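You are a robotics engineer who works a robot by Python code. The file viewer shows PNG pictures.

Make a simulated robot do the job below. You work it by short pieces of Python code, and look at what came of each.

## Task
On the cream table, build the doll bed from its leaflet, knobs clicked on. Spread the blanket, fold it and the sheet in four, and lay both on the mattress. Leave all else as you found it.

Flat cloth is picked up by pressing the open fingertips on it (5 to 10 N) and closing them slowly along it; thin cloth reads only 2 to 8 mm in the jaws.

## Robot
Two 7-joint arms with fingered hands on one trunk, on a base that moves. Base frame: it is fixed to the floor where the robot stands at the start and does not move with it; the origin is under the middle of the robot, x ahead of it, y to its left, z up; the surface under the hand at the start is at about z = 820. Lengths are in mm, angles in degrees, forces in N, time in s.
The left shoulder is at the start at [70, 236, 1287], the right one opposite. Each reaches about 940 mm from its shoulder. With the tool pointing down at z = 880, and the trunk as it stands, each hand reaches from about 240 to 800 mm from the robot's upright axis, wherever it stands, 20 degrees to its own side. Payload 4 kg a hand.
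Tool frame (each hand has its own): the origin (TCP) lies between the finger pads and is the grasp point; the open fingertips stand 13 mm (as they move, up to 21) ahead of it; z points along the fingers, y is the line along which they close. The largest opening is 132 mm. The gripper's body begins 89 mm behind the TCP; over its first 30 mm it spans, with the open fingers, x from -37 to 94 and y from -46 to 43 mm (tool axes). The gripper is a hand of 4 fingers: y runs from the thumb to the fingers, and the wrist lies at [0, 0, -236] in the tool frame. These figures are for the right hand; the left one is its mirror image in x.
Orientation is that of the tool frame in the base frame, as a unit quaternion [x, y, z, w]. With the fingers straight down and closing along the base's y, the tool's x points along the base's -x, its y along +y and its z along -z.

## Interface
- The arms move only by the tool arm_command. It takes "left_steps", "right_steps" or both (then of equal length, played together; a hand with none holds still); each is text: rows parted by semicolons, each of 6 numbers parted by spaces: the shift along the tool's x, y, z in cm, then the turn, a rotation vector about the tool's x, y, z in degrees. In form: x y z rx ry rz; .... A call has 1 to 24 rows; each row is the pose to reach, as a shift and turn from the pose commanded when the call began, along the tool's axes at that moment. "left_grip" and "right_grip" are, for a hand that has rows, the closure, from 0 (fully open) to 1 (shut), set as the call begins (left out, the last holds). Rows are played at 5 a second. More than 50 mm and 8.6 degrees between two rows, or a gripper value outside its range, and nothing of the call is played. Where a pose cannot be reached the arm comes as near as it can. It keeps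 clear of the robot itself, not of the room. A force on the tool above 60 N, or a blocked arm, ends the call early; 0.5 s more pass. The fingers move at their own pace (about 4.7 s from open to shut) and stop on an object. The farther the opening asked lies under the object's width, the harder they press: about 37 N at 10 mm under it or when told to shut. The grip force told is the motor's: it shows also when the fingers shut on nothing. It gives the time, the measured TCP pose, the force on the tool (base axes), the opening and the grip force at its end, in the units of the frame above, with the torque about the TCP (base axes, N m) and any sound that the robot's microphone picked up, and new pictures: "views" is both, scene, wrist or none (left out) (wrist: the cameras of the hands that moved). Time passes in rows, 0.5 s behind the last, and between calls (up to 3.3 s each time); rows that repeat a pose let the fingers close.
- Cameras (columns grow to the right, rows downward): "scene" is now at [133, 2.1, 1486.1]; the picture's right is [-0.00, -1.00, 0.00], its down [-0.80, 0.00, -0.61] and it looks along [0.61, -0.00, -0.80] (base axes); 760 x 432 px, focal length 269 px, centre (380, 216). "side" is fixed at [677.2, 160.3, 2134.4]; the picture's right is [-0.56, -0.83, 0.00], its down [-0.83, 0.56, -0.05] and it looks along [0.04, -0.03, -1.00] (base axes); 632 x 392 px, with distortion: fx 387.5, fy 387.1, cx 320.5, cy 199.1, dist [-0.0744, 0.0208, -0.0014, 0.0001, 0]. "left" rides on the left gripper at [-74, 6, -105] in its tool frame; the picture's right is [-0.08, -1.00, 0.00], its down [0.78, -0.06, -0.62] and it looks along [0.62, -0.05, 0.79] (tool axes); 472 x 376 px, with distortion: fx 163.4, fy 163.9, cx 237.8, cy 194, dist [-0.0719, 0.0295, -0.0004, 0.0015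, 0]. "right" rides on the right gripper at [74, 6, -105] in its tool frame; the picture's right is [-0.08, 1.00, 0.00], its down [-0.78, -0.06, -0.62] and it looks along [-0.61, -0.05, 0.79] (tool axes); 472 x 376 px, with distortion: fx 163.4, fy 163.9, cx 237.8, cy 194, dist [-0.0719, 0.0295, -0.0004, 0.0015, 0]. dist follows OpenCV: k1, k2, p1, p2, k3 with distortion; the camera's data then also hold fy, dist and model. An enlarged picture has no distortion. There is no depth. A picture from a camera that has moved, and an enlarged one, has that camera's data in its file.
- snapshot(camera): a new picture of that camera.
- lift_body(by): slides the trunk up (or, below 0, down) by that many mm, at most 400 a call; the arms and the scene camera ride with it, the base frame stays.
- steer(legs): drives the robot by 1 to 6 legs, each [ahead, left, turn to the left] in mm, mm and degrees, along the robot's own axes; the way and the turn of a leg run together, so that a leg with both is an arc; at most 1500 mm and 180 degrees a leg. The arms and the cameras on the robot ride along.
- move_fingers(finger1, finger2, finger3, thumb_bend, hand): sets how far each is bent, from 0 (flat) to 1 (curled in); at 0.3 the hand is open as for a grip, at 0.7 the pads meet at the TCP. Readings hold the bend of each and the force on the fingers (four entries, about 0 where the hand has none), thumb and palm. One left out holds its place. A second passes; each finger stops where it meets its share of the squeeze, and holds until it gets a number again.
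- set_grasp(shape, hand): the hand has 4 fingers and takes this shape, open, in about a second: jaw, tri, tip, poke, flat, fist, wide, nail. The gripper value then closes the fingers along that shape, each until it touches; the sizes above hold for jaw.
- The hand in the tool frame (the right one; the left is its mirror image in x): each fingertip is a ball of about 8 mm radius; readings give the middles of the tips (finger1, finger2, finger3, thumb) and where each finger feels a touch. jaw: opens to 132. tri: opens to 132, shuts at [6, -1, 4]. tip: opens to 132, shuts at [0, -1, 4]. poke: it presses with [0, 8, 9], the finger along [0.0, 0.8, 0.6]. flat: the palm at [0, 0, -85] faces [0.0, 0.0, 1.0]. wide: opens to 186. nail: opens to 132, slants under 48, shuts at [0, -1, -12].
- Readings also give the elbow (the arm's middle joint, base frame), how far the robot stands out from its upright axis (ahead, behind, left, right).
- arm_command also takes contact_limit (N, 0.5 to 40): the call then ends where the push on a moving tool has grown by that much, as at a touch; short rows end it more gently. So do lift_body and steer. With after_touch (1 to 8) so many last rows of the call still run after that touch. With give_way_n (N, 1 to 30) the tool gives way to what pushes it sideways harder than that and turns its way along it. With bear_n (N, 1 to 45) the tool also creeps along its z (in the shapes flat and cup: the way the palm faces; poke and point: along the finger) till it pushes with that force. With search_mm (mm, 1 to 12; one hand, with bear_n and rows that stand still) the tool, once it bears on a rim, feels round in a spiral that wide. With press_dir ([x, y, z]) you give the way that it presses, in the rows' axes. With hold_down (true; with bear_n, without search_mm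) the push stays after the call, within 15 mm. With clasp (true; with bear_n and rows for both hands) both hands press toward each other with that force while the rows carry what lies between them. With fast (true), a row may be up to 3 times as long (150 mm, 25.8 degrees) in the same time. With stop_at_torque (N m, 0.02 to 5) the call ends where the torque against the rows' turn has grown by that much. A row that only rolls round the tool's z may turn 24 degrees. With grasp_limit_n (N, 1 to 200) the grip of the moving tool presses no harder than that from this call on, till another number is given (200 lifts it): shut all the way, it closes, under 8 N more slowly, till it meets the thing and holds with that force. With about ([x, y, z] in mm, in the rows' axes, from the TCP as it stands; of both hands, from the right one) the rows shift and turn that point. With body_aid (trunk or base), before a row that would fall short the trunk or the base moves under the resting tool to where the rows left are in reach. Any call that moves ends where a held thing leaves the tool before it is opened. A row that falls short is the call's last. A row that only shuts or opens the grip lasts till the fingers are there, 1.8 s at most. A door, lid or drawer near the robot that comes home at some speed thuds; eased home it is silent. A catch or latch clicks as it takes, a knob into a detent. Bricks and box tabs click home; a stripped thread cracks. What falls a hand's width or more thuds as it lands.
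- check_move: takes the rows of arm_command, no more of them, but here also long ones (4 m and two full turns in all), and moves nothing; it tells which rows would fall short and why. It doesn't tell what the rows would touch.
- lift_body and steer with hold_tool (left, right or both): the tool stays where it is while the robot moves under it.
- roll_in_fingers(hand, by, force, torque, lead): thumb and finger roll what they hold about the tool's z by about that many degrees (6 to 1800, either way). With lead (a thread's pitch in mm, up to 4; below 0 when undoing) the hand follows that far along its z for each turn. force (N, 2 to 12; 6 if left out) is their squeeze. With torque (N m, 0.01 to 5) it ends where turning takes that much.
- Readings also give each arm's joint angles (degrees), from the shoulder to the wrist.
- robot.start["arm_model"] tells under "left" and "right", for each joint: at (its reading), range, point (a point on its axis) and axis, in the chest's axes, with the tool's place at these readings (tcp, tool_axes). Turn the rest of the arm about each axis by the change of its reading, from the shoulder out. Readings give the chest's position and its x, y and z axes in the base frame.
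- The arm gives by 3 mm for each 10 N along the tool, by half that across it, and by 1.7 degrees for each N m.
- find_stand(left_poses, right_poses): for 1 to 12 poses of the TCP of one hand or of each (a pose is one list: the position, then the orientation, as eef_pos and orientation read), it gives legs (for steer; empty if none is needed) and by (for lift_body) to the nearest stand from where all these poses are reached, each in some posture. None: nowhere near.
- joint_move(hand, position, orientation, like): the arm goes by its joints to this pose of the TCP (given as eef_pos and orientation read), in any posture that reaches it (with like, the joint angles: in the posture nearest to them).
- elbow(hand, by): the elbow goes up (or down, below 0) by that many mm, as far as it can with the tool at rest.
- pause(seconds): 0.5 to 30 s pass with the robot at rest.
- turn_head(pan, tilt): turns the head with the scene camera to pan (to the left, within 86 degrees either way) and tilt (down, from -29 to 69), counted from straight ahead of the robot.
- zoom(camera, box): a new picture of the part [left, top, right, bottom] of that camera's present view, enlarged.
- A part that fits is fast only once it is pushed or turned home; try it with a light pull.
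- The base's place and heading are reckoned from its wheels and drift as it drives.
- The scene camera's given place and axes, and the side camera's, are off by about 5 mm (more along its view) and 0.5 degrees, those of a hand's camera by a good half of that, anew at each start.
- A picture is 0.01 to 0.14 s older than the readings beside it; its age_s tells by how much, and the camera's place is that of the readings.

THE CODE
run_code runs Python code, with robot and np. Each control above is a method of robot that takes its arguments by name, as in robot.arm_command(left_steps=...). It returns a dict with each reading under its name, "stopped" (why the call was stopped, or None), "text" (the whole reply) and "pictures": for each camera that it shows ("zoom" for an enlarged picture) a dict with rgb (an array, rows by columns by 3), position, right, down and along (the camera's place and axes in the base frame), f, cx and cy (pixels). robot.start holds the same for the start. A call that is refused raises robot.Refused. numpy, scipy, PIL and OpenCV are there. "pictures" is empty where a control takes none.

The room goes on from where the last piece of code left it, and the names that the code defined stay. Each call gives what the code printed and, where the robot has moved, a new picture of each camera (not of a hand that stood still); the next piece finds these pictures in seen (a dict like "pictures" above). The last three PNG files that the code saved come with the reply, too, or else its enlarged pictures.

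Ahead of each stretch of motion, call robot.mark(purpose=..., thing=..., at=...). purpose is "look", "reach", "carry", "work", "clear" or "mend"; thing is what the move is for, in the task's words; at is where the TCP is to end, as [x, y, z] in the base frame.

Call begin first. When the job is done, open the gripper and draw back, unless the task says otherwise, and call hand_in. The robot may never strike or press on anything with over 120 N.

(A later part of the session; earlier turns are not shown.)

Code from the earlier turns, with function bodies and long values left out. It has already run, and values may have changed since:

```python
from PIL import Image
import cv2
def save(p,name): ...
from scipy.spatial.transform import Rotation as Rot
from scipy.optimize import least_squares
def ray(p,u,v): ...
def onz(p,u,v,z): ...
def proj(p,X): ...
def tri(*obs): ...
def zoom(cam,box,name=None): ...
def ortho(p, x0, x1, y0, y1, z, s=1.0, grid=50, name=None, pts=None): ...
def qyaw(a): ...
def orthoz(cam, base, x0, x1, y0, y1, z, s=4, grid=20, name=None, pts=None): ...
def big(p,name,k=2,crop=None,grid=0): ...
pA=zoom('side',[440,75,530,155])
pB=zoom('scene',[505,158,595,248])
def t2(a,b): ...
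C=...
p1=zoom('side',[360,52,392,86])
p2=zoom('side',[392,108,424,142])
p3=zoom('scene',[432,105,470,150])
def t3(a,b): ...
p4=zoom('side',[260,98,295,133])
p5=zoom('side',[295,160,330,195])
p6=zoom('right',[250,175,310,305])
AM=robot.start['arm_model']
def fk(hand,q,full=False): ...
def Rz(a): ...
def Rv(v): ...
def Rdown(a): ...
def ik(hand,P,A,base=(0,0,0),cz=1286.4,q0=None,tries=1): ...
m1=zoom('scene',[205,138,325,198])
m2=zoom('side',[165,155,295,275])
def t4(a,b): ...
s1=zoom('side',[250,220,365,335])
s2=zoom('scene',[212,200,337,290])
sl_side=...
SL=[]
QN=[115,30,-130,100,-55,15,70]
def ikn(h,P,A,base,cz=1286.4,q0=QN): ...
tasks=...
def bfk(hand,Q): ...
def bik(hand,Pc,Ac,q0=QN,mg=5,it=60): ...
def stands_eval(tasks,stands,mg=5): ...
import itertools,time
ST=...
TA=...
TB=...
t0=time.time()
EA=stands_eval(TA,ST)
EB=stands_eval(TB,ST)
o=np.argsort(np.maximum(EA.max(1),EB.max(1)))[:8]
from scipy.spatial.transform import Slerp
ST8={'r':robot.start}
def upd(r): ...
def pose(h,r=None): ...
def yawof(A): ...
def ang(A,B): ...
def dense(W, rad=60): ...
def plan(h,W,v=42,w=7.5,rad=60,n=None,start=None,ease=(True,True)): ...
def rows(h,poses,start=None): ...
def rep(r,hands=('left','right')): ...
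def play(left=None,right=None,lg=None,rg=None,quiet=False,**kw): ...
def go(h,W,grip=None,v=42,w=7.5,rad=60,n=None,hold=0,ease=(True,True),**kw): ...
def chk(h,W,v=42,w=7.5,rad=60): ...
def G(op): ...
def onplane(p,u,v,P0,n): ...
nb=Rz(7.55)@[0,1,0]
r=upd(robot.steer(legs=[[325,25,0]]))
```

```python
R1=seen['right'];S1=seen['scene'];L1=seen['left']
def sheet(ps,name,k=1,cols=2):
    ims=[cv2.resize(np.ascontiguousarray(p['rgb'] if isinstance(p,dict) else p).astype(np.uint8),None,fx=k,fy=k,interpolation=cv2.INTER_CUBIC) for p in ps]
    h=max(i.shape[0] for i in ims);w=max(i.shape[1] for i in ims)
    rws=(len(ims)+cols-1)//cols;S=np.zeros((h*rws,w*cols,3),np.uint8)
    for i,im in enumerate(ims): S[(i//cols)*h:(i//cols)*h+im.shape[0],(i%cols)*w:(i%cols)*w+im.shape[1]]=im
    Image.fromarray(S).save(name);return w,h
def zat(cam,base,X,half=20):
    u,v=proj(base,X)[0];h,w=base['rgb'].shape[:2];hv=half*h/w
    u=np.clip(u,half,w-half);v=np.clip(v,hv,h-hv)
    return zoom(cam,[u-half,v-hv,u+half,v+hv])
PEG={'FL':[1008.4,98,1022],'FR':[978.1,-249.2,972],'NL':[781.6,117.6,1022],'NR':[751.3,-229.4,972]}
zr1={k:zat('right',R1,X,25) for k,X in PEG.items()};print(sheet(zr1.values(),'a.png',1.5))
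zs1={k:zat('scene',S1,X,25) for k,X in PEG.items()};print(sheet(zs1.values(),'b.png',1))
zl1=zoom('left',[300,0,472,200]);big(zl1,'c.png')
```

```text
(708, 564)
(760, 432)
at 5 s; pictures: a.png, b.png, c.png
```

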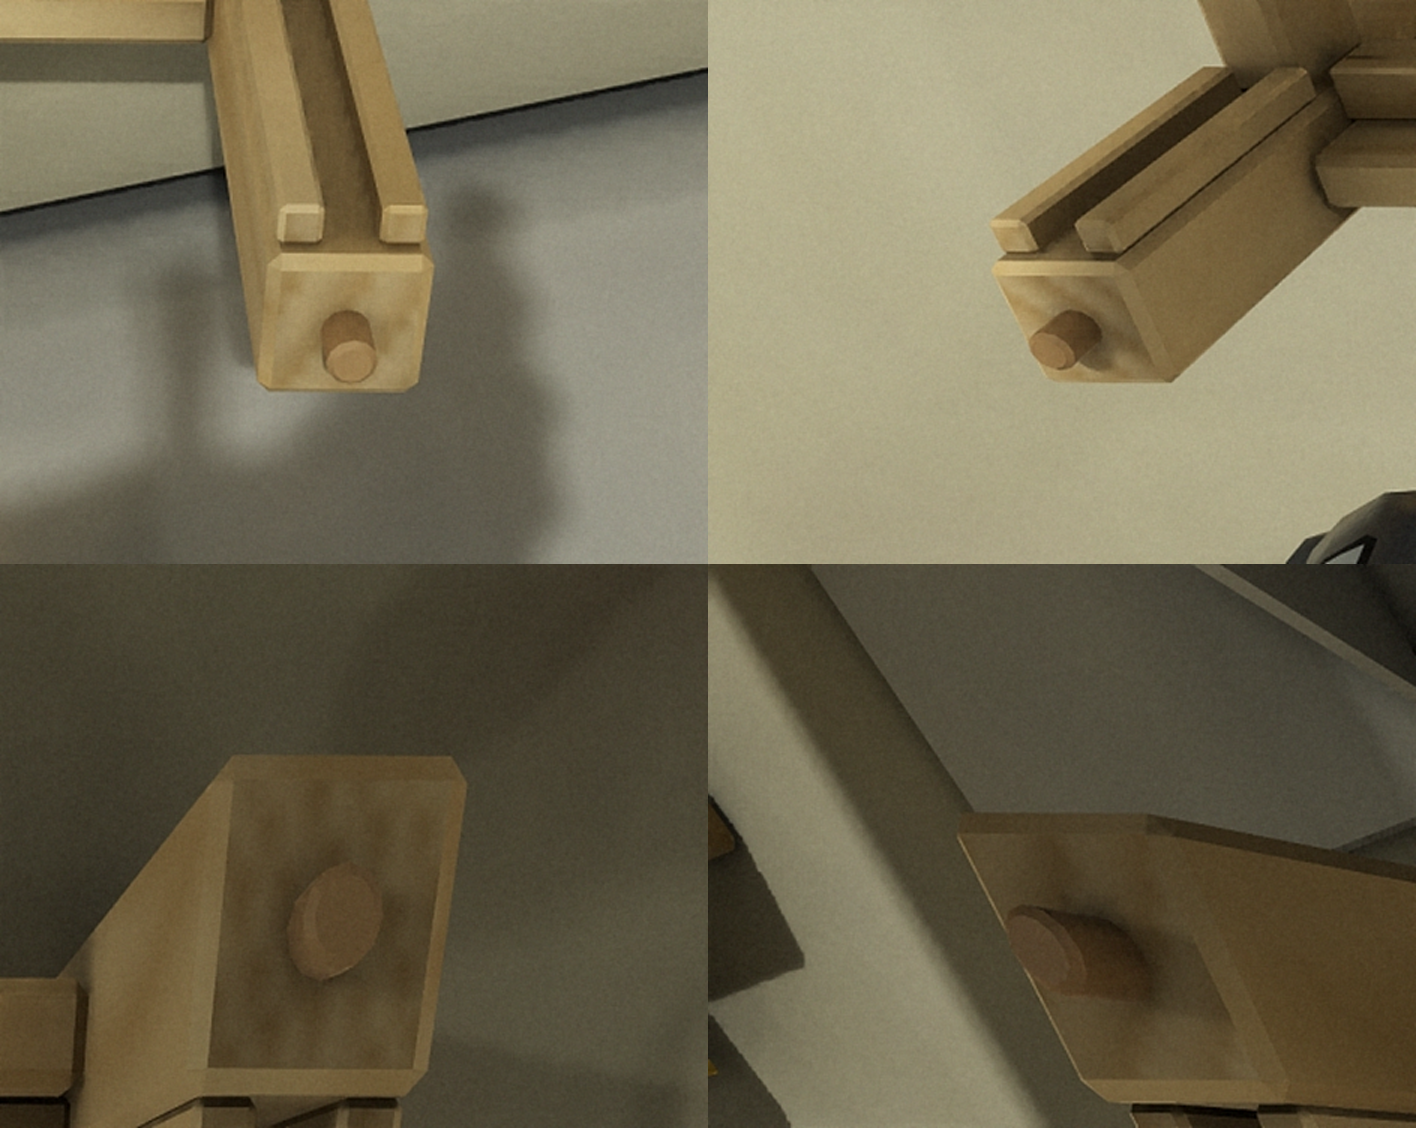

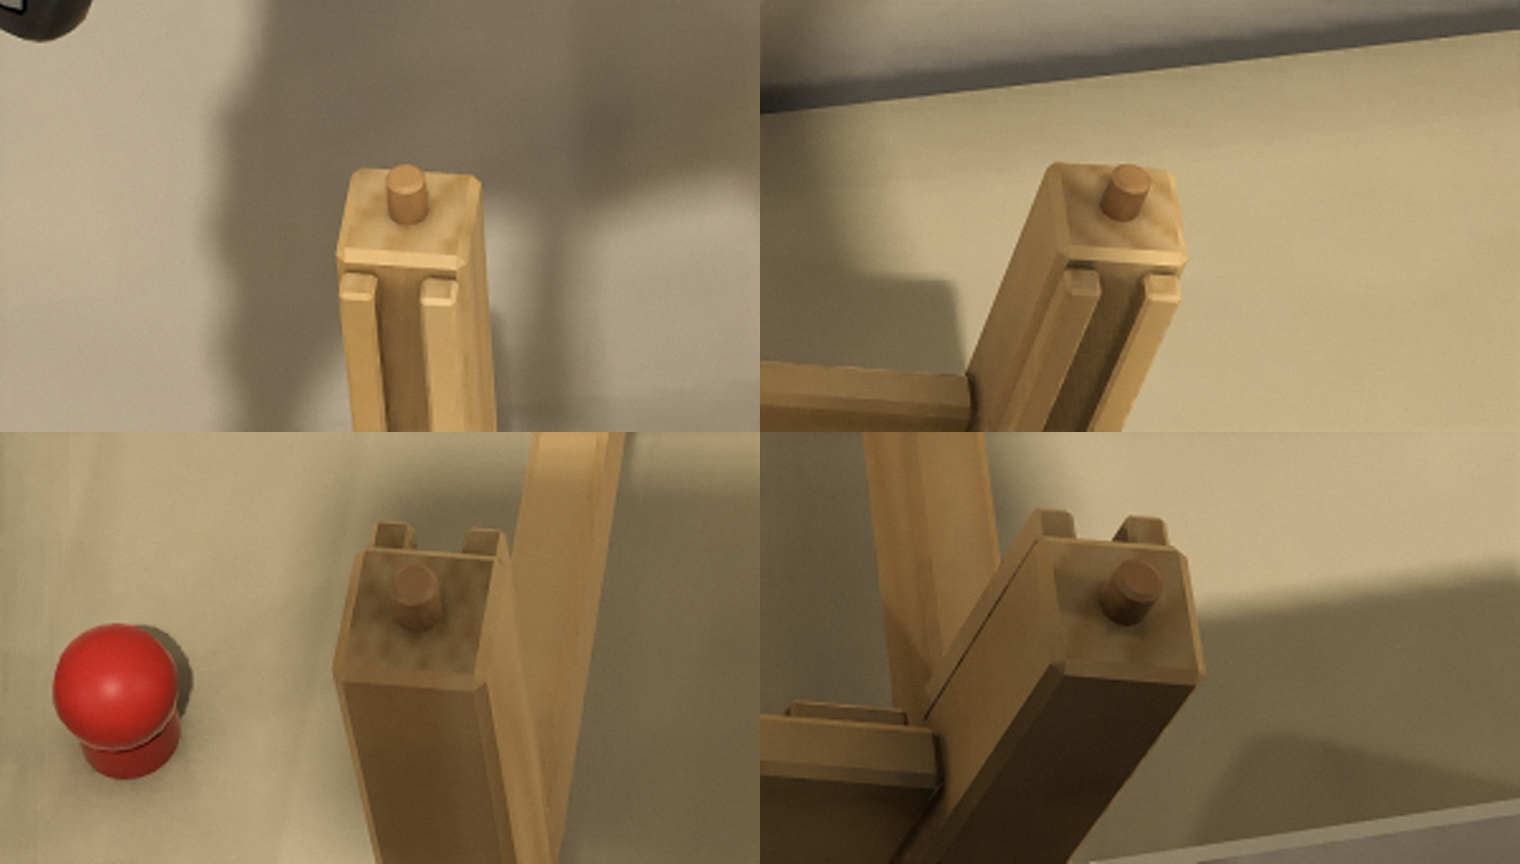

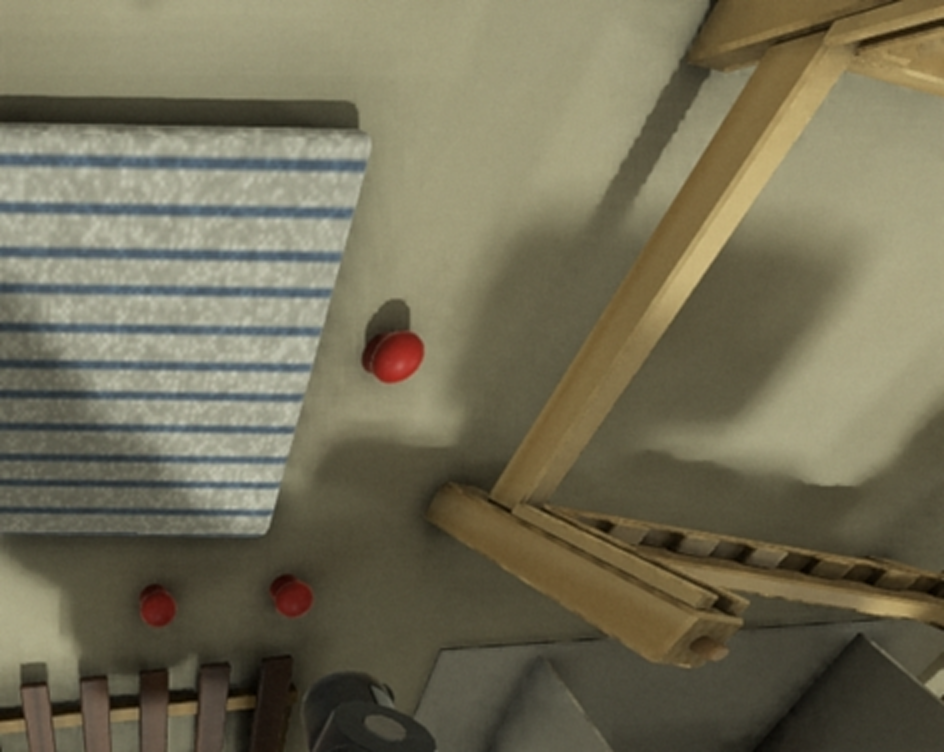

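```python
OBS=[]
def ob(p,cam,view,stand,name,u,v,s=1.0): OBS.append((p,cam,view,stand,name,u,v,s))
# side, start
ob(p1,'side','D',0,'FR',619/2,206/2);ob(p2,'side','D',0,'NR',734/2,377/2);ob(p4,'side','D',0,'FL',559/2,278/2);ob(p5,'side','D',0,'NL',628/2,406/2)
ob(p3,'scene','S0',0,'FR',805/2,108/2)
ob(p6,'right','R0',0,'FL',429/2,692/2);ob(p6,'right','R0',0,'NL',520/2,436/2)
for k,(u,v) in {'FL':(350,361),'FR':(1051-708,352),'NL':(347,912-564),'NR':(1038-708,948-564)}.items(): ob(zr1[k],'right','R1',1,k,u/1.5,v/1.5)
for k,(u,v) in {'FL':(406,179),'FR':(1131-760,178),'NL':(415,582-432),'NR':(1137-760,578-432)}.items(): ob(zs1[k],'scene','S1',1,k,u,v)
for k,(a,b) in list(C.items())[:8]:
    ob(pA,'side','D',0,k,a[0]/2,a[1]/2);ob(pB,'scene','S0',0,k,b[0]/2,b[1]/2)
ob(m2,'side','D',0,'ka',954/2,537/2);ob(m1,'scene','S0',0,'ka',1006/2,803/2);ob(m2,'side','D',0,'kb',1098/2,404/2);ob(m1,'scene','S0',0,'kb',1409/2,761/2)
ob(m2,'side','D',0,'kc',941/2,150/2);ob(zs1['NL'],'scene','S1',1,'kc',116,686-432);ob(p6,'right','R0',0,'kc',581/2,217/2)
ob(zl1,'left','L1',1,'kc',397/2,357/2);ob(zl1,'left','L1',1,'ka',158/2,608/2);ob(zl1,'left','L1',1,'kb',294/2,598/2);ob(zl1,'left','L1',1,'NL',721/2,653/2,2)
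for nm,a,b in (('s1a',(651,77),(1124,70)),('s1d',(955,380),(1158,647)),('s6a',(296,440),(316,187)),('s6d',(600,745),(204,808))):
    ob(s1,'side','D',0,nm,a[0]/2,a[1]/2,2);ob(s2,'scene','S0',0,nm,b[0]/2,b[1]/2,2)
def camfix(p,mount,view=np.zeros(6),stand=np.zeros(3)):
    B=np.c_[p['right'],p['down'],p['along']];U,_,V=np.linalg.svd(B);B=U@V
    o=p['position']+B@mount[:3]+view[:3];B=Rv(view[3:])@B@Rv(mount[3:])
    Rs=Rz(stand[2]);c0=np.array([600,0,0]);o=Rs@(o-c0)+c0+np.r_[stand[:2],0];B=Rs@B
    q=dict(p);q.update(position=o,right=B[:,0],down=B[:,1],along=B[:,2]);return q
def bedpts(b):
    cx,cy,yaw,W,L,zh,zf=b;R=Rz(yaw)
    return {k:np.array([cx,cy,0])+R@[sx*W/2,sy*L/2,zh if sy>0 else zf] for k,(sx,sy) in {'FL':(1,1),'FR':(1,-1),'NL':(-1,1),'NR':(-1,-1)}.items()}
def bundle(ref):
    cams=['side','scene','left','right'];views=sorted({o[2] for o in OBS if o[1]!='side'});stands=sorted({o[3] for o in OBS}-{ref})
    names=sorted({o[4] for o in OBS}-set(PEG))
    X0=[tri(*[(o[0],o[5],o[6]) for o in OBS if o[4]==n])[0] for n in names]
    x0=np.r_[np.zeros(24+6*len(views)+3*len(stands)),[880,-66,-5,228,348,1022,972],np.ravel(X0)]
    vc={o[2]:o[1] for o in OBS}
    def un(x):
        M={c:x[6*i:6*i+6] for i,c in enumerate(cams)};k=24
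        V={v:x[k+6*i:k+6*i+6] for i,v in enumerate(views)};k+=6*len(views)
        S={s:x[k+3*i:k+3*i+3] for i,s in enumerate(stands)};S[ref]=np.zeros(3);k+=3*len(stands)
        b=x[k:k+7];k+=7
        P={n:x[k+3*i:k+3*i+3] for i,n in enumerate(names)};P.update(bedpts(b))
        return M,V,S,b,P
    def res(x):
        M,V,S,b,P=un(x);r=[]
        for p,cam,view,st,n,u,v,s in OBS:
            q=camfix(p,M[cam],V.get(view,np.zeros(6)),S[st]);d=(P[n]-q['position'])@q['along']
            r+=list((proj(q,P[n])[0]-[u,v])*d/p['f']/(0.35*s))
        for c in cams: r+=list(M[c]/([3,3,6,.35,.35,.35] if c in('side','scene') else [1.7,1.7,3,.2,.2,.2]))
        for v in views: r+=list(V[v]/([.7,.7,.7,.05,.05,.05] if vc[v]=='scene' else [2,2,2,.25,.25,.25]))
        for s in stands: r+=list(S[s]/[6,6,.5])
        return np.array(r)
    s=least_squares(res,x0);print('cost',s.cost,'n',len(s.fun),'max',np.abs(s.fun).max())
    return un(s.x)
MT,VW,SD,BED,LM=bundle(1)
with np.printoptions(precision=2):
    print(MT);print(VW);print(SD);print(BED)
    for k,v in LM.items(): print(k,v)
```

```text
cost 22.65963550981019 n 157 max 2.084371364101331
{'side': array([ 1.09, -2.34,  7.28,  0.04,  0.16, -0.2 ]), 'scene': array([-2.2 ,  3.15, -9.26,  0.17, -0.02, -0.53]), 'left': array([ 0.06, -0.07, -6.25,  0.05,  0.03,  0.05]), 'right': array([-0.06, -0.98,  1.39,  0.38, -0.02, -0.06])}
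{'L1': array([ 1.8 ,  0.06,  2.12, -0.08, -0.08, -0.02]), 'R0': array([-0.85,  0.22,  0.05, -0.01,  0.34,  0.04]), 'R1': array([ 0.17, -0.26, -1.38, -0.02,  0.26,  0.02]), 'S0': array([ 0.09,  0.09, -0.11, -0.  , -0.01,  0.  ]), 'S1': array([-0.31,  0.03,  0.11, -0.  ,  0.01,  0.01])}
{0: array([ 4.87, -0.32,  0.29]), 1: array([0., 0., 0.])}
[ 883.35  -66.56   -4.48  224.63  343.93 1031.69  981.35]
blue far top L [ 755.98 -491.08  944.49]
blue far top R [ 757.11 -498.01  945.25]
blue near bot L [ 562.28 -521.4   831.96]
blue near top L [ 562.77 -521.35  945.02]
blue near top R [ 563.88 -529.34  944.63]
ka [697.15 307.42 845.15]
kb [712.87 207.93 845.31]
kc [867.44 203.04 846.08]
s1a [658.91 211.01 843.56]
s1d [452.23 168.34 846.32]
s6a [607.65 454.76 844.28]
s6d [402.29 411.1  847.32]
yel near bot L [ 551.5  -452.92  832.2 ]
yel near top L [ 551.7  -452.28  896.33]
yel near top R [ 552.94 -460.51  895.7 ]
FL [1008.76   96.1  1031.69]
FR [ 981.88 -246.78  981.35]
NL [ 784.82  113.66 1031.69]
NR [ 757.94 -229.22  981.35]
at 5 s; pictures: none, as the robot has not moved
```

```python
W=[([740,-505,1200],Rdown(7)),([660,-510,1120],Rdown(8.2)),([660,-510,1015],Rdown(8.2))]
chk('right',W,v=48,rad=120)
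robot.mark(purpose='reach',thing='headboard',at=[660,-510,950])
r=go('right',W,grip=G(50),v=48,rad=120)
print(r['right_fingertips'])
```

```text
18 rows
right hand would fall short: row 11, 12, 13, 14, 15, 16, 17, 18 (row 11: joint 3, 5 at its end (1 is at the shoulder); short by 4.0 mm and 0.0 degrees; another posture of the arm reaches the last pose; with body_aid the robot looks for a place from which the rows are in reach)
right fingertips at the last pose, as now bent (base frame): [[625.0, -441.0, 1010.0], [647.0, -438.0, 1010.0], [670.0, -434.0, 1010.0], [668.0, -585.0, 1011.0]]
right P [ 762.6 -414.6 1202.2] yaw 5.8 z-axis [0.0, -0.002, -1.0] F [-0.1, 0.1, -0.2] T [-0.01, -0.01, 0.0] gap 49.5 grip 0.0 q [151, 66, -146, 112, -84, 20, 30] elb [491.9, -521.2, 1529.0]
t 7.8 stopped: None | right hand out of reach, approached as far as the arm can: row 11 (row 11: joint 3, 5 at its end (1 is at the shoulder); short by 4.0 mm and 0.0 degrees) | right joints allow a turn about the tool's z of: [140.0, -200.0]
[[23.6, 33.0, 5.1], [0.6, 32.7, 5.6], [-23.5, 33.1, 5.2], [-0.6, -35.1, 4.3]]
at 8 s; pictures: scene, right, side
```

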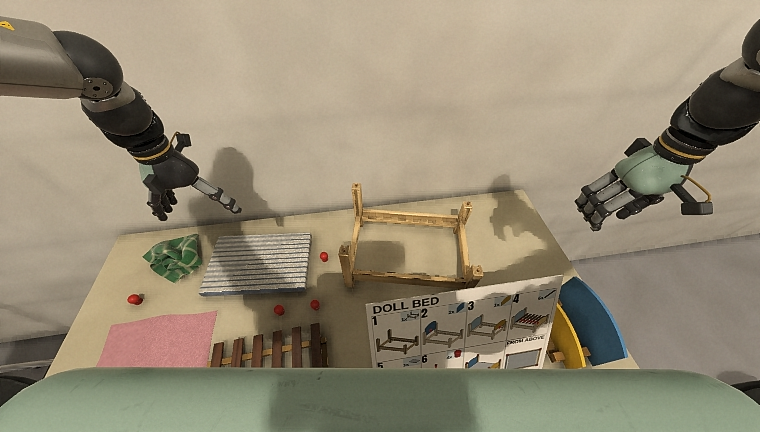

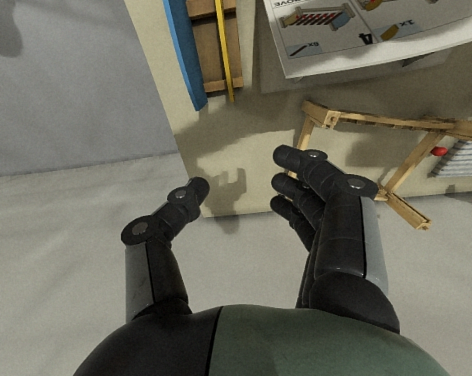

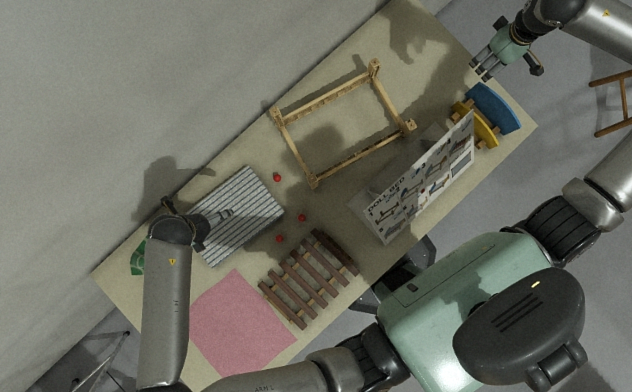

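```python
class Short(Exception): pass
def play(left=None,right=None,lg=None,rg=None,quiet=False,check=True,**kw):
    a={}
    if left is not None: a['left_steps']=rows('left',left)
    if right is not None: a['right_steps']=rows('right',right)
    if check:
        t=robot.check_move(**a,**({'about':kw['about']} if 'about' in kw else {}))['text']
        if 'short' in t and 'would fall short' in t: raise Short(t)
    if lg is not None: a['left_grip']=lg
    if rg is not None: a['right_grip']=rg
    r=upd(robot.arm_command(**a,**kw))
    if not quiet: rep(r,[h for h,x in (('left',left),('right',right)) if x is not None])
    return r
for W in ([([660,-510,1080],Rdown(8.2)),([660,-510,1015],Rdown(8.2))],[([750,-470,1110],Rdown(7)),([660,-510,1050],Rdown(8.2)),([660,-510,1015],Rdown(8.2))]):
    chk('right',W,v=45,rad=60)
```

```text
7 rows
right hand would fall short: row 1, 2, 3, 4, 5, 6, 7 (row 1: joint 3, 5 at its end (1 is at the shoulder); short by 20.0 mm and 0.0 degrees; another posture of the arm reaches the last pose; with body_aid the robot looks for a place from which the rows are in reach)
right fingertips at the last pose, as now bent (base frame): [[632.0, -480.0, 1010.0], [655.0, -477.0, 1010.0], [677.0, -473.0, 1011.0], [664.0, -544.0, 1011.0]]
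7 rows
right hand would fall short: row 4, 5, 6, 7 (row 4: joint 3, 5 at its end (1 is at the shoulder); short by 32.0 mm and 0.0 degrees; another posture of the arm reaches the last pose; with body_aid the robot looks for a place from which the rows are in reach)
right fingertips at the last pose, as now bent (base frame): [[632.0, -480.0, 1010.0], [655.0, -477.0, 1010.0], [677.0, -473.0, 1011.0], [664.0, -544.0, 1011.0]]
at 8 s; pictures: scene, side
```

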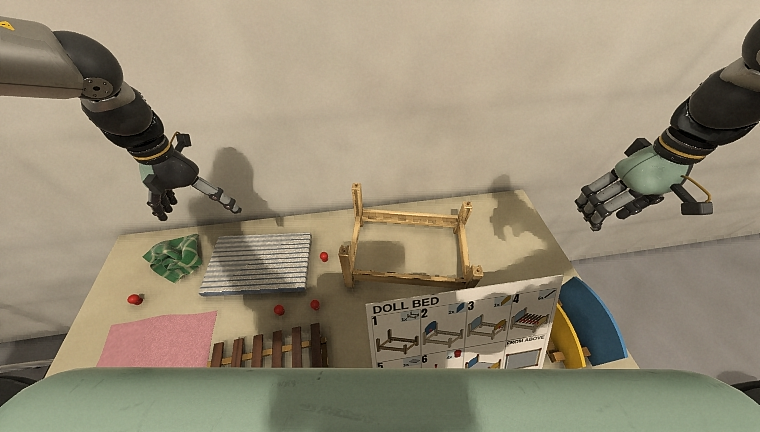

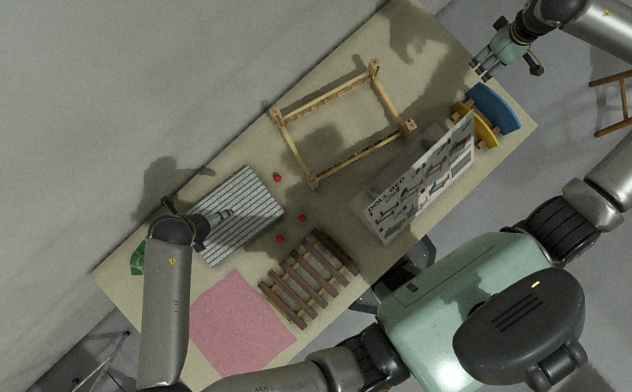

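```python
def _n(a): a=np.array(a,float);return a/np.linalg.norm(a)
def _ang(k,a,b):
    a=a-np.outer(a@k,k) if a.ndim>1 else a-(a@k)*k
    b=b-np.outer(b@k,k) if b.ndim>1 else b-(b@k)*k
    return np.arctan2(np.cross(a,b)@k,(a*b).sum(-1))
def _R(k,th): return Rot.from_rotvec(np.outer(th,k)).as_matrix()
def dec3(R,k1,k2,k3):
    q=R@k3;c=k1@k2
    al=(c*(k2@k3)-q@k1)/(c*c-1);be=(c*(q@k1)-k2@k3)/(c*c-1)
    x=np.cross(k1,k2);g=np.sqrt(np.maximum(0,(1-al**2-be**2-2*al*be*c)/(x@x)));out=[]
    for s in (1,-1):
        z=np.outer(al,k1)+np.outer(be,k2)+s*np.outer(g,x)
        t2=_ang(k2,np.tile(k3,(len(z),1)),z);t1=_ang(k1,z,q)
        R3=(_R(k1,t1)@_R(k2,t2)).transpose(0,2,1)@R
        p=_n(np.cross(k3,k2));t3=_ang(k3,np.tile(p,(len(z),1)),R3@p)
        out.append(np.degrees(np.c_[t1,t2,t3]))
    return out
def chest(r=None):
    r=r or ST8['r'];return np.array(r['chest position']),np.array(r['chest axes']).T
def allik(h,P,A,ch=None,step=3):
    c,B=ch or chest();m=AM[h];k=[_n(a) for a in m['axis']];pt=np.array(m['point']);at=np.array(m['at']);lo,hi=np.array(m['range']).T
    Pc=B.T@(np.array(P,float)-c);Ac=B.T@A;A0=np.array(m['tool_axes']).T
    U,_,V=np.linalg.svd(A0);A0=U@V
    Rt=Ac@A0.T;Wp=Pc-Rt@(np.array(m['tcp'])-pt[5]);S=pt[1];d=np.linalg.norm(Wp-S)
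    q4=np.linspace(0,160,321);w=(_R(k[3],np.radians(q4-at[3]))@(pt[5]-pt[3]))+pt[3]-S;dd=np.linalg.norm(w,axis=1)
    i0=dd.argmax()
    if d>dd[i0] or d<dd[-1]: return np.zeros((0,7)),np.zeros(0),np.zeros(0),np.zeros((0,3))
    t4=np.interp(-d,-dd[i0:],q4[i0:]);R4=_R(k[3],[np.radians(t4-at[3])])[0];w=R4@(pt[5]-pt[3])+pt[3]-S
    u=_n(Wp-S);up=_n(np.array([0,0,1.])-u*u[2]);e=pt[3]-S;wn=_n(w);en=_n(e-wn*(e@wn))
    R0=np.c_[u,up,np.cross(u,up)]@np.c_[wn,en,np.cross(wn,en)].T
    ph=np.arange(-180,180,step);R3=_R(u,np.radians(ph)*(1 if h=='right' else -1))@R0
    Rw=(R3@R4).transpose(0,2,1)@Rt;Q=[];PH=[];EL=[]
    for a in dec3(R3,*k[:3]):
        for b in dec3(Rw,*k[4:]):
            q=np.c_[a,np.full(len(a),t4-at[3]),b]+at;mid=(lo+hi)/2;q=(q-mid+180)%360-180+mid
            Q.append(q);PH.append(ph);EL.append((R3@e+S)@B.T+c)
    Q=np.vstack(Q);PH=np.concatenate(PH);EL=np.vstack(EL);mg=np.minimum(Q-lo,hi-Q).min(1)
    ok=mg>0
    return Q[ok],PH[ok],mg[ok],EL[ok]
def showik(h,P,A,ch=None):
    Q,PH,mg,EL=allik(h,P,A,ch);print(h,np.round(P))
    if not len(Q): print('    none');return
    br=np.r_[0,np.where((np.diff(PH)!=3)|(np.abs(np.diff(Q,axis=0)).max(1)>40))[0]+1,len(Q)]
    for a,b in zip(br[:-1],br[1:]):
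        j=a+mg[a:b].argmax();print('    sw',PH[a],PH[b-1],'best mg %.0f'%mg[j],np.round(Q[j]).astype(int).tolist(),'elb',np.round(EL[j]).astype(int).tolist())
for P in ([762,-415,1202],[750,-470,1110],[720,-490,1080],[690,-500,1050],[660,-510,1015],[660,-510,950],[750,-510,1020],[850,-480,1100],[880,-300,1180],[897,105,1190]):
    showik('right',P,Rdown(8))
```

```text
right [ 762 -415 1202]
    sw -75 -39 best mg 8 [128, -14, 139, 113, 42, 21, 80] elb [676, -150, 1593]
    sw 24 66 best mg 18 [-20, 127, 13, 113, -66, 28, 32] elb [493, -487, 1594]
right [ 750 -470 1110]
    sw -102 -39 best mg 15 [109, -8, 132, 108, 48, 7, 77] elb [727, -189, 1494]
    sw 12 72 best mg 25 [-28, 121, 8, 108, -59, 18, 25] elb [505, -511, 1546]
right [ 720 -490 1080]
    sw -105 -39 best mg 17 [102, -6, 129, 110, 51, 0, 73] elb [736, -203, 1454]
    sw 6 72 best mg 28 [-26, 119, 0, 110, -55, 15, 23] elb [493, -519, 1538]
right [ 690 -500 1050]
    sw -105 -39 best mg 19 [95, -4, 127, 111, 54, -8, 69] elb [740, -212, 1413]
    sw 0 75 best mg 31 [-23, 115, -7, 111, -53, 11, 21] elb [476, -531, 1521]
right [ 660 -510 1015]
    sw -108 -42 best mg 20 [87, -2, 127, 112, 56, -15, 66] elb [739, -224, 1367]
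    sw 78 78 best mg 2 [-64, 80, 54, 112, -82, -8, 5] elb [368, -560, 1369]
    sw -9 78 best mg 32 [-25, 114, -12, 112, -46, 7, 20] elb [479, -533, 1512]
right [ 660 -510  950]
    sw -117 -54 best mg 19 [75, -4, 126, 106, 58, -24, 72] elb [724, -217, 1294]
    sw 63 84 best mg 16 [-42, 86, 19, 106, -68, -9, 4] elb [406, -561, 1371]
    sw -15 60 best mg 27 [-39, 98, 6, 106, -56, -3, 10] elb [448, -558, 1419]
right [ 750 -510 1020]
    sw -111 -45 best mg 19 [89, -4, 126, 97, 54, -5, 80] elb [740, -216, 1379]
    sw 60 78 best mg 12 [117, 79, -135, 97, -72, 3, 9] elb [481, -551, 1422]
    sw -3 63 best mg 19 [-47, 120, 11, 97, -48, 15, 21] elb [544, -513, 1499]
right [ 850 -480 1100]
    sw -105 -42 best mg 17 [101, -6, 128, 84, 54, 14, 93] elb [738, -203, 1447]
    sw 48 69 best mg 9 [120, 61, -134, 84, -75, 15, 12] elb [565, -508, 1475]
    sw 12 63 best mg 15 [-51, 131, 23, 84, -56, 27, 21] elb [595, -468, 1527]
right [ 880 -300 1180]
    sw 36 63 best mg 11 [127, 42, -132, 95, -73, 25, 39] elb [622, -430, 1550]
    sw 39 63 best mg 9 [-53, 138, 48, 95, -73, 25, 39] elb [622, -430, 1550]
right [ 897  105 1190]
    sw 6 48 best mg 11 [117, -12, -119, 63, -71, 39, 66] elb [697, -117, 1539]
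at 8 s; pictures: none, as the robot has not moved
```

```python
def chat(s): return np.array([s[0],s[1],s[3]])+Rz(s[2])@[2,4,0],Rz(s[2])
def nmg(h,P,A,ch,br='N'):
    Q,PH,mg,EL=allik(h,P,A,ch,step=4)
    if not len(Q): return -1
    if br=='N': ok=(Q[:,0]>40)&(Q[:,1]<80)&(Q[:,2]<-40)&(Q[:,4]<20)
    else: ok=(Q[:,0]<40)&(Q[:,1]>60)&(np.abs(Q[:,2])<90)&(Q[:,4]<20)
    return mg[ok].max() if ok.any() else -1
def search(T,grid,top=12):
    out=[]
    for s in grid:
        ch=chat(s);m=[]
        for t in T:
            m.append(nmg(t[0],t[1],t[2],ch,*t[3:]))
            if m[-1]<0: break
        if min(m)>0: out.append((min(m),s,np.round(m).astype(int).tolist()))
    out.sort(key=lambda x:-x[0])
    for o in out[:top]: print(round(o[0],1),o[1],o[2])
    print(len(out),'feasible')
    return out
TA=[('right',[660,-510,1020],Rdown(8)),('right',[897,105,1190],Rdown(-4.5)),('right',[660,-510,950],Rdown(8)),('right',[897,105,1010],Rdown(-4.5)),('right',[650,-440,905],Rdown(8)),('right',[650,-440,980],Rdown(8))]
t0=time.time()
o=search(TA,itertools.product([200,240,280,325,360],[-25,25,75,125,175],[-10,0,10,20],[1340,1400,1455]),25);print(time.time()-t0)
```

```text
18.5 (360, 175, -10, 1455) [18, 21, 29, 20, 33, 23]
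17.0 (325, 175, -10, 1455) [19, 18, 28, 17, 33, 25]
16.2 (240, 175, 0, 1455) [21, 16, 29, 18, 33, 25]
15.5 (360, 125, -10, 1455) [17, 16, 29, 15, 34, 24]
13.9 (325, 175, -10, 1400) [14, 18, 23, 18, 26, 16]
12.7 (240, 175, 0, 1400) [13, 14, 21, 20, 27, 17]
12.1 (325, 125, -10, 1400) [13, 12, 22, 12, 27, 18]
12.0 (325, 125, -10, 1455) [19, 13, 28, 12, 33, 24]
11.8 (280, 175, -10, 1400) [14, 12, 22, 12, 27, 18]
10.6 (280, 175, -10, 1455) [22, 13, 27, 11, 31, 24]
9.7 (240, 125, 0, 1455) [20, 15, 28, 10, 34, 25]
9.3 (360, 75, -10, 1455) [10, 11, 28, 9, 32, 23]
8.2 (280, 175, -10, 1340) [8, 10, 17, 13, 21, 12]
6.7 (325, 75, -10, 1400) [12, 7, 22, 7, 26, 17]
6.0 (280, 175, 0, 1455) [16, 20, 29, 22, 36, 6]
5.7 (280, 125, -10, 1400) [15, 6, 22, 6, 26, 20]
5.3 (325, 75, -10, 1455) [19, 7, 27, 5, 32, 25]
5.0 (240, 125, 0, 1400) [5, 14, 21, 14, 26, 9]
4.5 (325, 175, -10, 1340) [5, 16, 14, 18, 20, 6]
3.7 (280, 125, -10, 1340) [8, 4, 15, 7, 21, 12]
2.7 (325, 125, -10, 1340) [3, 11, 14, 13, 19, 3]
2.4 (360, 25, -10, 1455) [18, 4, 26, 2, 32, 22]
2.2 (325, 75, -10, 1340) [2, 5, 12, 7, 19, 8]
23 feasible
0.8411083221435547
at 8 s; pictures: none, as the robot has not moved
```

```python
TB=[('left',[555,183,840],Rdown(191)),('left',[872,-191,885],Rdown(175.5)),('left',[555,183,900],Rdown(191)),('left',[505,433,840],Rdown(191)),('left',[505,433,900],Rdown(191)),('left',[872,-191,1080],Rdown(175.5)),('left',[893,58,885],Rdown(175.5)),('left',[893,58,1090],Rdown(175.5)),('left',[750,200,1090],Rdown(182))]
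o=search(TB,itertools.product([160,200,240,280,325,360,400],[-250,-200,-150,-100,-50,0,50,100,150],[-30,-20,-10,0,10,20],[1340,1400,1455]),20)
ch=chat((340,150,-10,1455))
for P in ([762,-415,1202],[720,-480,1130],[660,-510,1080],[660,-510,1015],[660,-510,950],[780,-500,1100],[870,-430,1170],[880,-200,1190],[897,105,1190],[897,105,1010],[870,-238,1060],[870,-238,960],[650,-440,905],[650,-440,990],[760,-440,1020]):
    print(P,round(nmg('right',P,Rdown(4),ch),1))
```

```text
14.6 (400, -250, 20, 1455) [37, 15, 27, 43, 27, 17, 27, 22, 17]
10.9 (360, -250, 20, 1455) [37, 11, 31, 42, 35, 14, 27, 21, 20]
7.9 (325, -250, 20, 1400) [31, 8, 26, 34, 29, 11, 23, 20, 17]
6.1 (400, -200, 20, 1455) [33, 10, 22, 45, 6, 11, 28, 23, 18]
4.0 (360, -250, 20, 1400) [31, 12, 22, 36, 4, 14, 25, 21, 17]
1.7 (325, -250, 10, 1455) [40, 18, 30, 47, 2, 21, 28, 21, 17]
1.1 (360, -200, 20, 1455) [36, 1, 26, 42, 37, 8, 24, 22, 20]
0.9 (280, -250, 20, 1340) [26, 1, 20, 28, 19, 5, 17, 14, 16]
0.8 (400, -150, 20, 1455) [30, 1, 19, 44, 11, 5, 26, 24, 20]
9 feasible
[762, -415, 1202] 4.8
[720, -480, 1130] 8.7
[660, -510, 1080] 8.9
[660, -510, 1015] 19.7
[660, -510, 950] 27.3
[780, -500, 1100] 14.1
[870, -430, 1170] 11.4
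[880, -200, 1190] 16.0
[897, 105, 1190] 17.2
[897, 105, 1010] 16.2
[870, -238, 1060] 21.4
[870, -238, 960] 25.7
[650, -440, 905] 32.7
[650, -440, 990] 22.9
[760, -440, 1020] 20.6
at 8 s; pictures: none, as the robot has not moved
```

```python
def drive(x,y,hd,**kw):
    c=ST8['r']['robot x, y, heading'];d=np.array([x-c[0],y-c[1],0]);turn=hd-c[2]
    # a leg with a turn is an arc: chord lies along the mean heading
    loc=Rz(-(c[2]+turn/2))@d
    if abs(turn)>1e-3: loc=loc*(np.radians(turn)/2)/np.sin(np.radians(turn)/2)
    r=upd(robot.steer(legs=[[float(loc[0]),float(loc[1]),float(turn)]],**kw));rep(r);print(r['robot x, y, heading'],r['chest position']);return r
robot.mark(purpose='reach',thing='headboard',at=[660,-510,950])
r=upd(robot.lift_body(by=55,hold_tool='right'));rep(r)
r=drive(340,150,-10,hold_tool='right')
W=[([660,-510,1070],Rdown(8.2)),([660,-510,1015],Rdown(8.2))]
chk('right',W,v=45,rad=60)
```

```text
left P [ 812.2  420.4 1197.9] yaw 0.2 z-axis [-0.006, -0.004, -1.0] F [0.0, 0.2, -0.2] T [-0.03, -0.01, 0.0] gap 131.8 grip 0.1 q [-35, 134, 18, 109, -54, 25, -132] elb [559.1, 502.1, 1642.1]
right P [ 762.8 -414.7 1201.7] yaw 5.8 z-axis [0.002, 0.002, -1.0] F [-0.2, 0.0, -0.3] T [0.0, -0.02, 0.0] gap 49.5 grip 0.0 q [144, 68, -146, 112, -79, 14, 31] elb [499.0, -527.8, 1559.1]
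t 9.4 stopped: None | 
left P [ 886.2  457.9 1198.7] yaw -9.8 z-axis [-0.006, -0.001, -1.0] F [-0.2, 0.2, -0.1] T [-0.03, -0.02, 0.0] gap 131.8 grip 0.1 q [-35, 134, 18, 109, -54, 25, -132] elb [650.9, 582.2, 1642.9]
right P [ 763.8 -413.6 1202.8] yaw 5.8 z-axis [-0.0, 0.002, -1.0] F [-0.1, 0.1, -0.2] T [-0.01, -0.02, -0.01] gap 49.5 grip 0.0 q [134, 57, -146, 90, -73, 22, 10] elb [477.1, -398.9, 1577.8]
t 12.5 stopped: None | 
[332.2, 151.8, -9.9] [339.6, 151.3, 1456.1]
7 rows
every row is in reach
right fingertips at the last pose, as now bent (base frame): [[631.0, -481.0, 1011.0], [654.0, -477.0, 1011.0], [677.0, -474.0, 1011.0], [664.0, -545.0, 1012.0]]
at 13 s; pictures: scene, left, side
```

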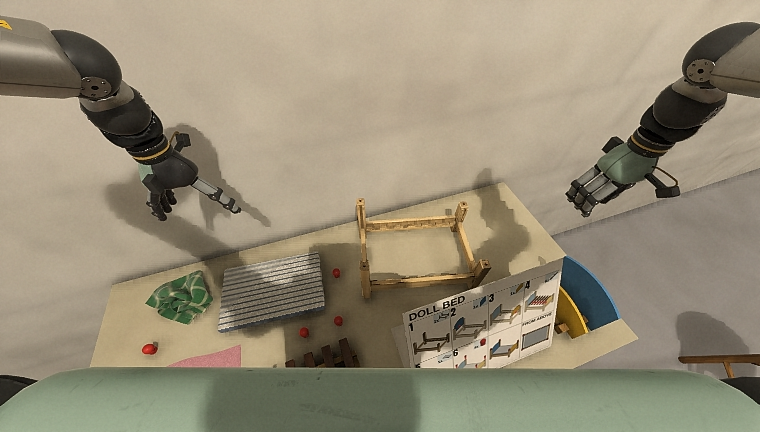

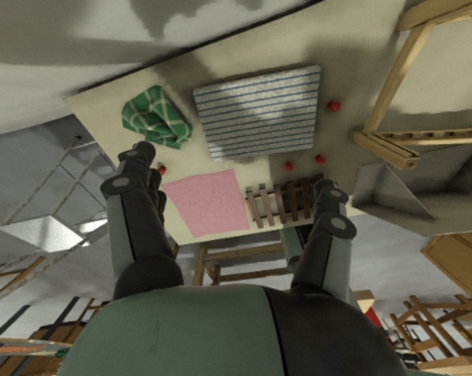

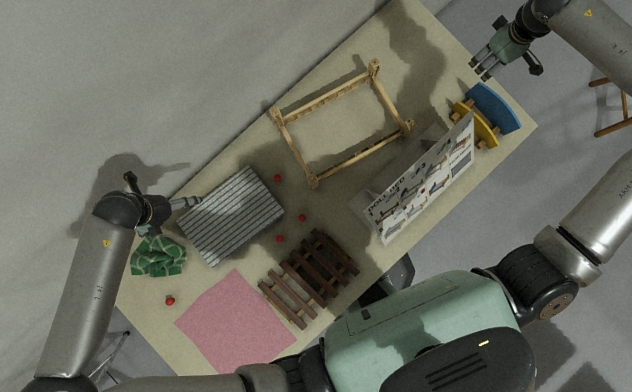

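```python
S2=seen['scene'];BP=bedpts(BED)
zs2={k:zat('scene',camfix(S2,MT['scene']),X,25) for k,X in BP.items()};print(sheet(zs2.values(),'a.png',1))
r=go('right',W,v=45,rad=60)
R2=robot.snapshot(camera='right')['pictures']['right']
zb1=zoom('right',[150,0,320,200]);big(zb1,'b.png')
```

```text
(760, 432)
right P [ 659.  -510.  1015.5] yaw 8.0 z-axis [-0.002, -0.004, -1.0] F [-0.2, -0.2, -0.4] T [0.02, -0.04, 0.0] gap 49.5 grip 0.0 q [97, 77, -123, 82, -64, 5, -13] elb [409.0, -438.1, 1451.0]
t 15.0 stopped: None | right joints allow a turn about the tool's z of: [190.0, -160.0]
at 15 s; pictures: scene, right, side, a.png, b.png
```

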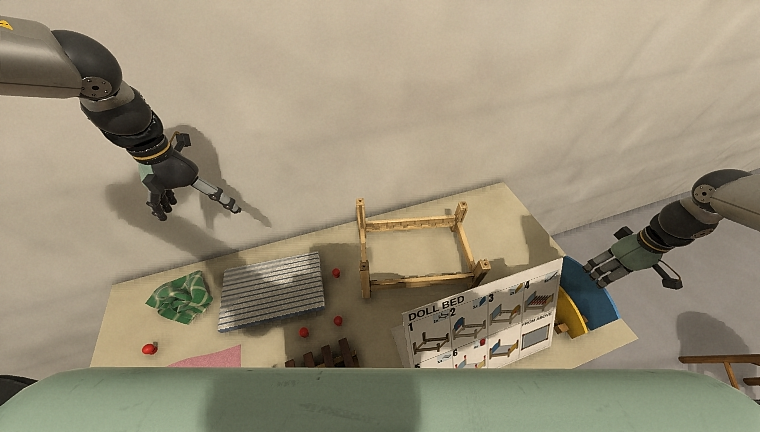

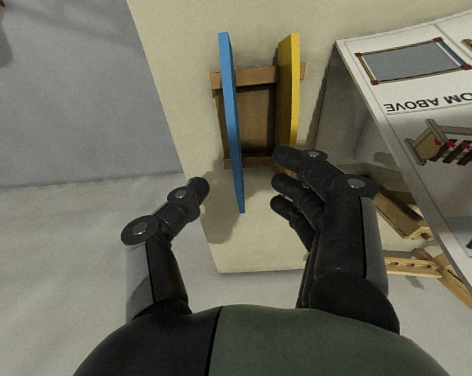

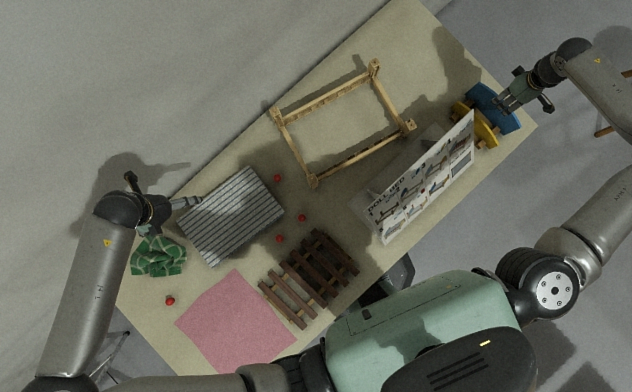

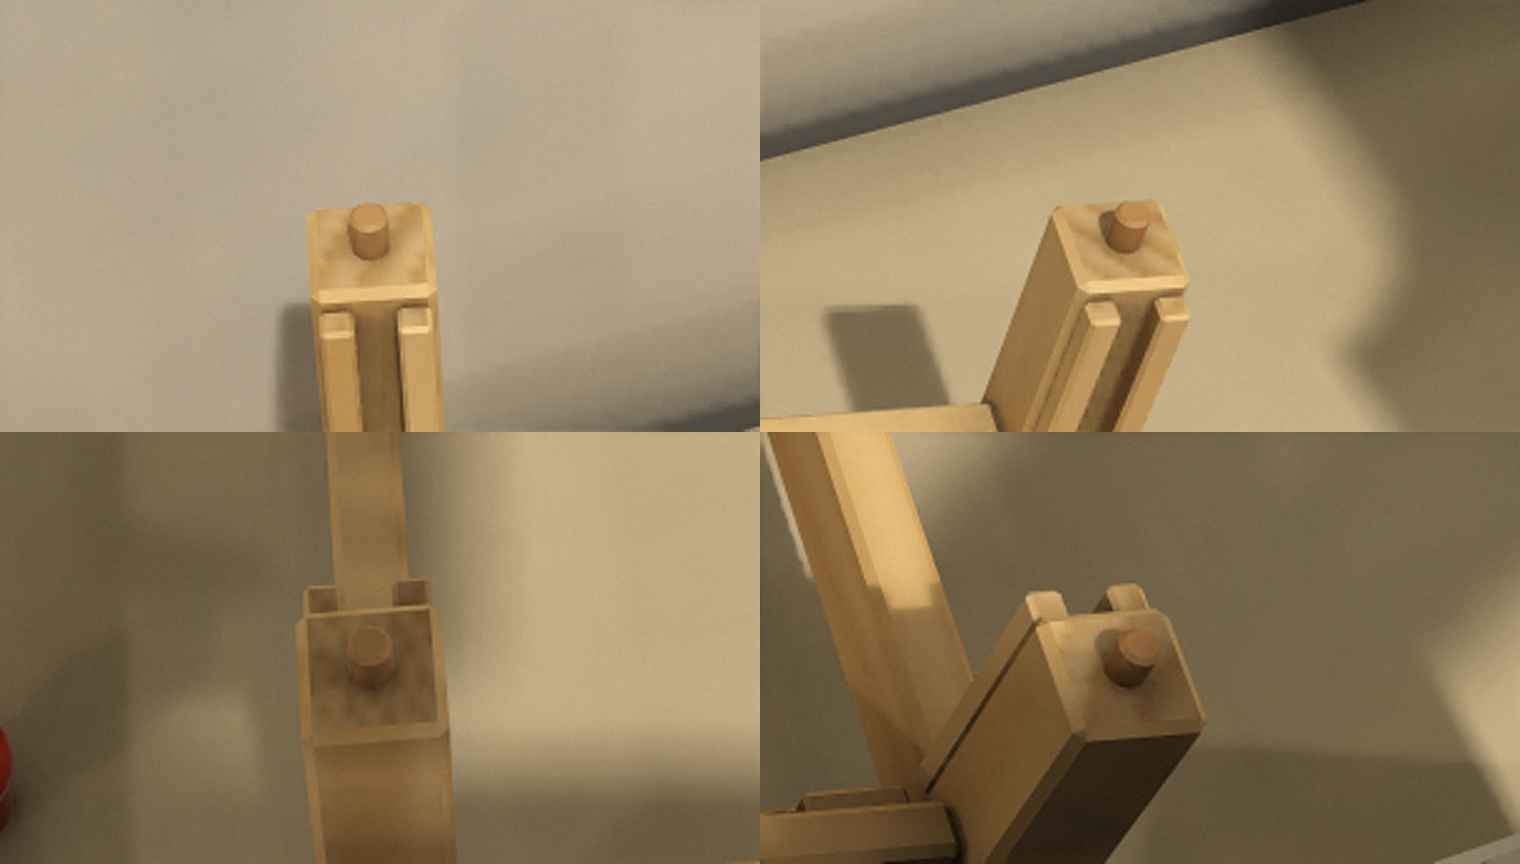

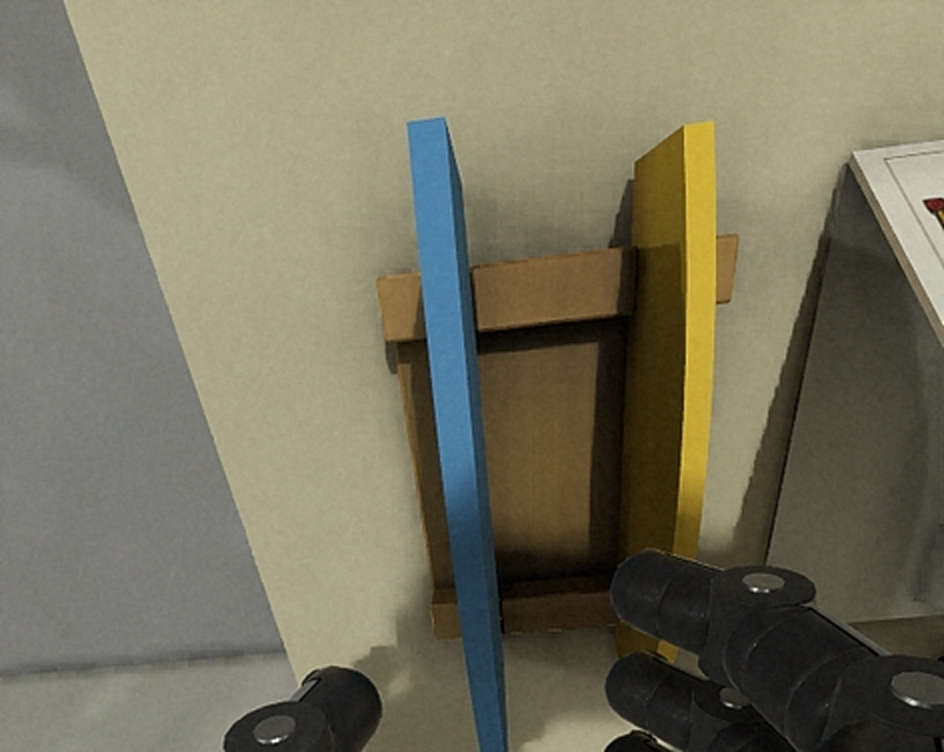

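```python
for k,(u,v) in {'FL':(368,218),'FR':(1132-760,214),'NL':(371,646-432),'NR':(1138-760,646-432)}.items(): ob(zs2[k],'scene','S2',2,k,u,v)
zb2=zoom('right',[175,140,315,240]);
def toolpts(h,pts,r=None):
    P,A=pose(h,r);return np.atleast_2d(np.array(pts,float))@A.T+P
def overlay(p,name,k=2,pts=(),balls=(),lines=(),col=(255,0,255)):
    im=cv2.resize(np.ascontiguousarray(p['rgb']).astype(np.uint8),None,fx=k,fy=k,interpolation=cv2.INTER_CUBIC)
    f=lambda X:tuple(np.round(((proj(p,X)[0]+.5)*k-.5)*16).astype(int).tolist())
    for X in pts: cv2.circle(im,f(X),3*16,col,1,cv2.LINE_AA,4)
    for X,rad in balls:
        d=_n(np.array(X)-p['position']);a=_n(np.cross(d,[.3,.5,.8]));b=np.cross(d,a)
        c=[np.array(X)+rad*(np.cos(t)*a+np.sin(t)*b) for t in np.linspace(0,2*np.pi,40)]
        for i in range(39): cv2.line(im,f(c[i]),f(c[i+1]),(0,255,0),1,cv2.LINE_AA,4)
    for a,b in lines: cv2.line(im,f(a),f(b),(0,255,255),1,cv2.LINE_AA,4)
    if name: Image.fromarray(im).save(name)
    return im
tips=toolpts('right',ST8['r']['right_fingertips']);print(ST8['r']['right_fingertips'])
overlay(zb2,'a.png',3,balls=[(t,8) for t in tips])
for nm,(u,v),z in (('near R',(407,123),945),('near L',(444,118),945),('yel near R',(684,124),896),('yel near L',(714,121),896),('blue bot near L',(463,190),832),('yel bot near R',(635,163),832)): print(nm,onz(zb1,u/2,v/2,z))
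```

```text
[[23.6, 33.0, 5.1], [0.6, 32.7, 5.6], [-23.5, 33.1, 5.2], [-0.6, -35.1, 4.3]]
near R [ 562.2 -532.6  945. ]
near L [ 561.  -524.9  945. ]
yel near R [ 551.6 -463.6  896. ]
yel near L [ 550.6 -455.7  896. ]
blue bot near L [ 563.5 -524.3  832. ]
yel bot near R [ 552.8 -463.8  832. ]
at 15 s; pictures: a.png
```

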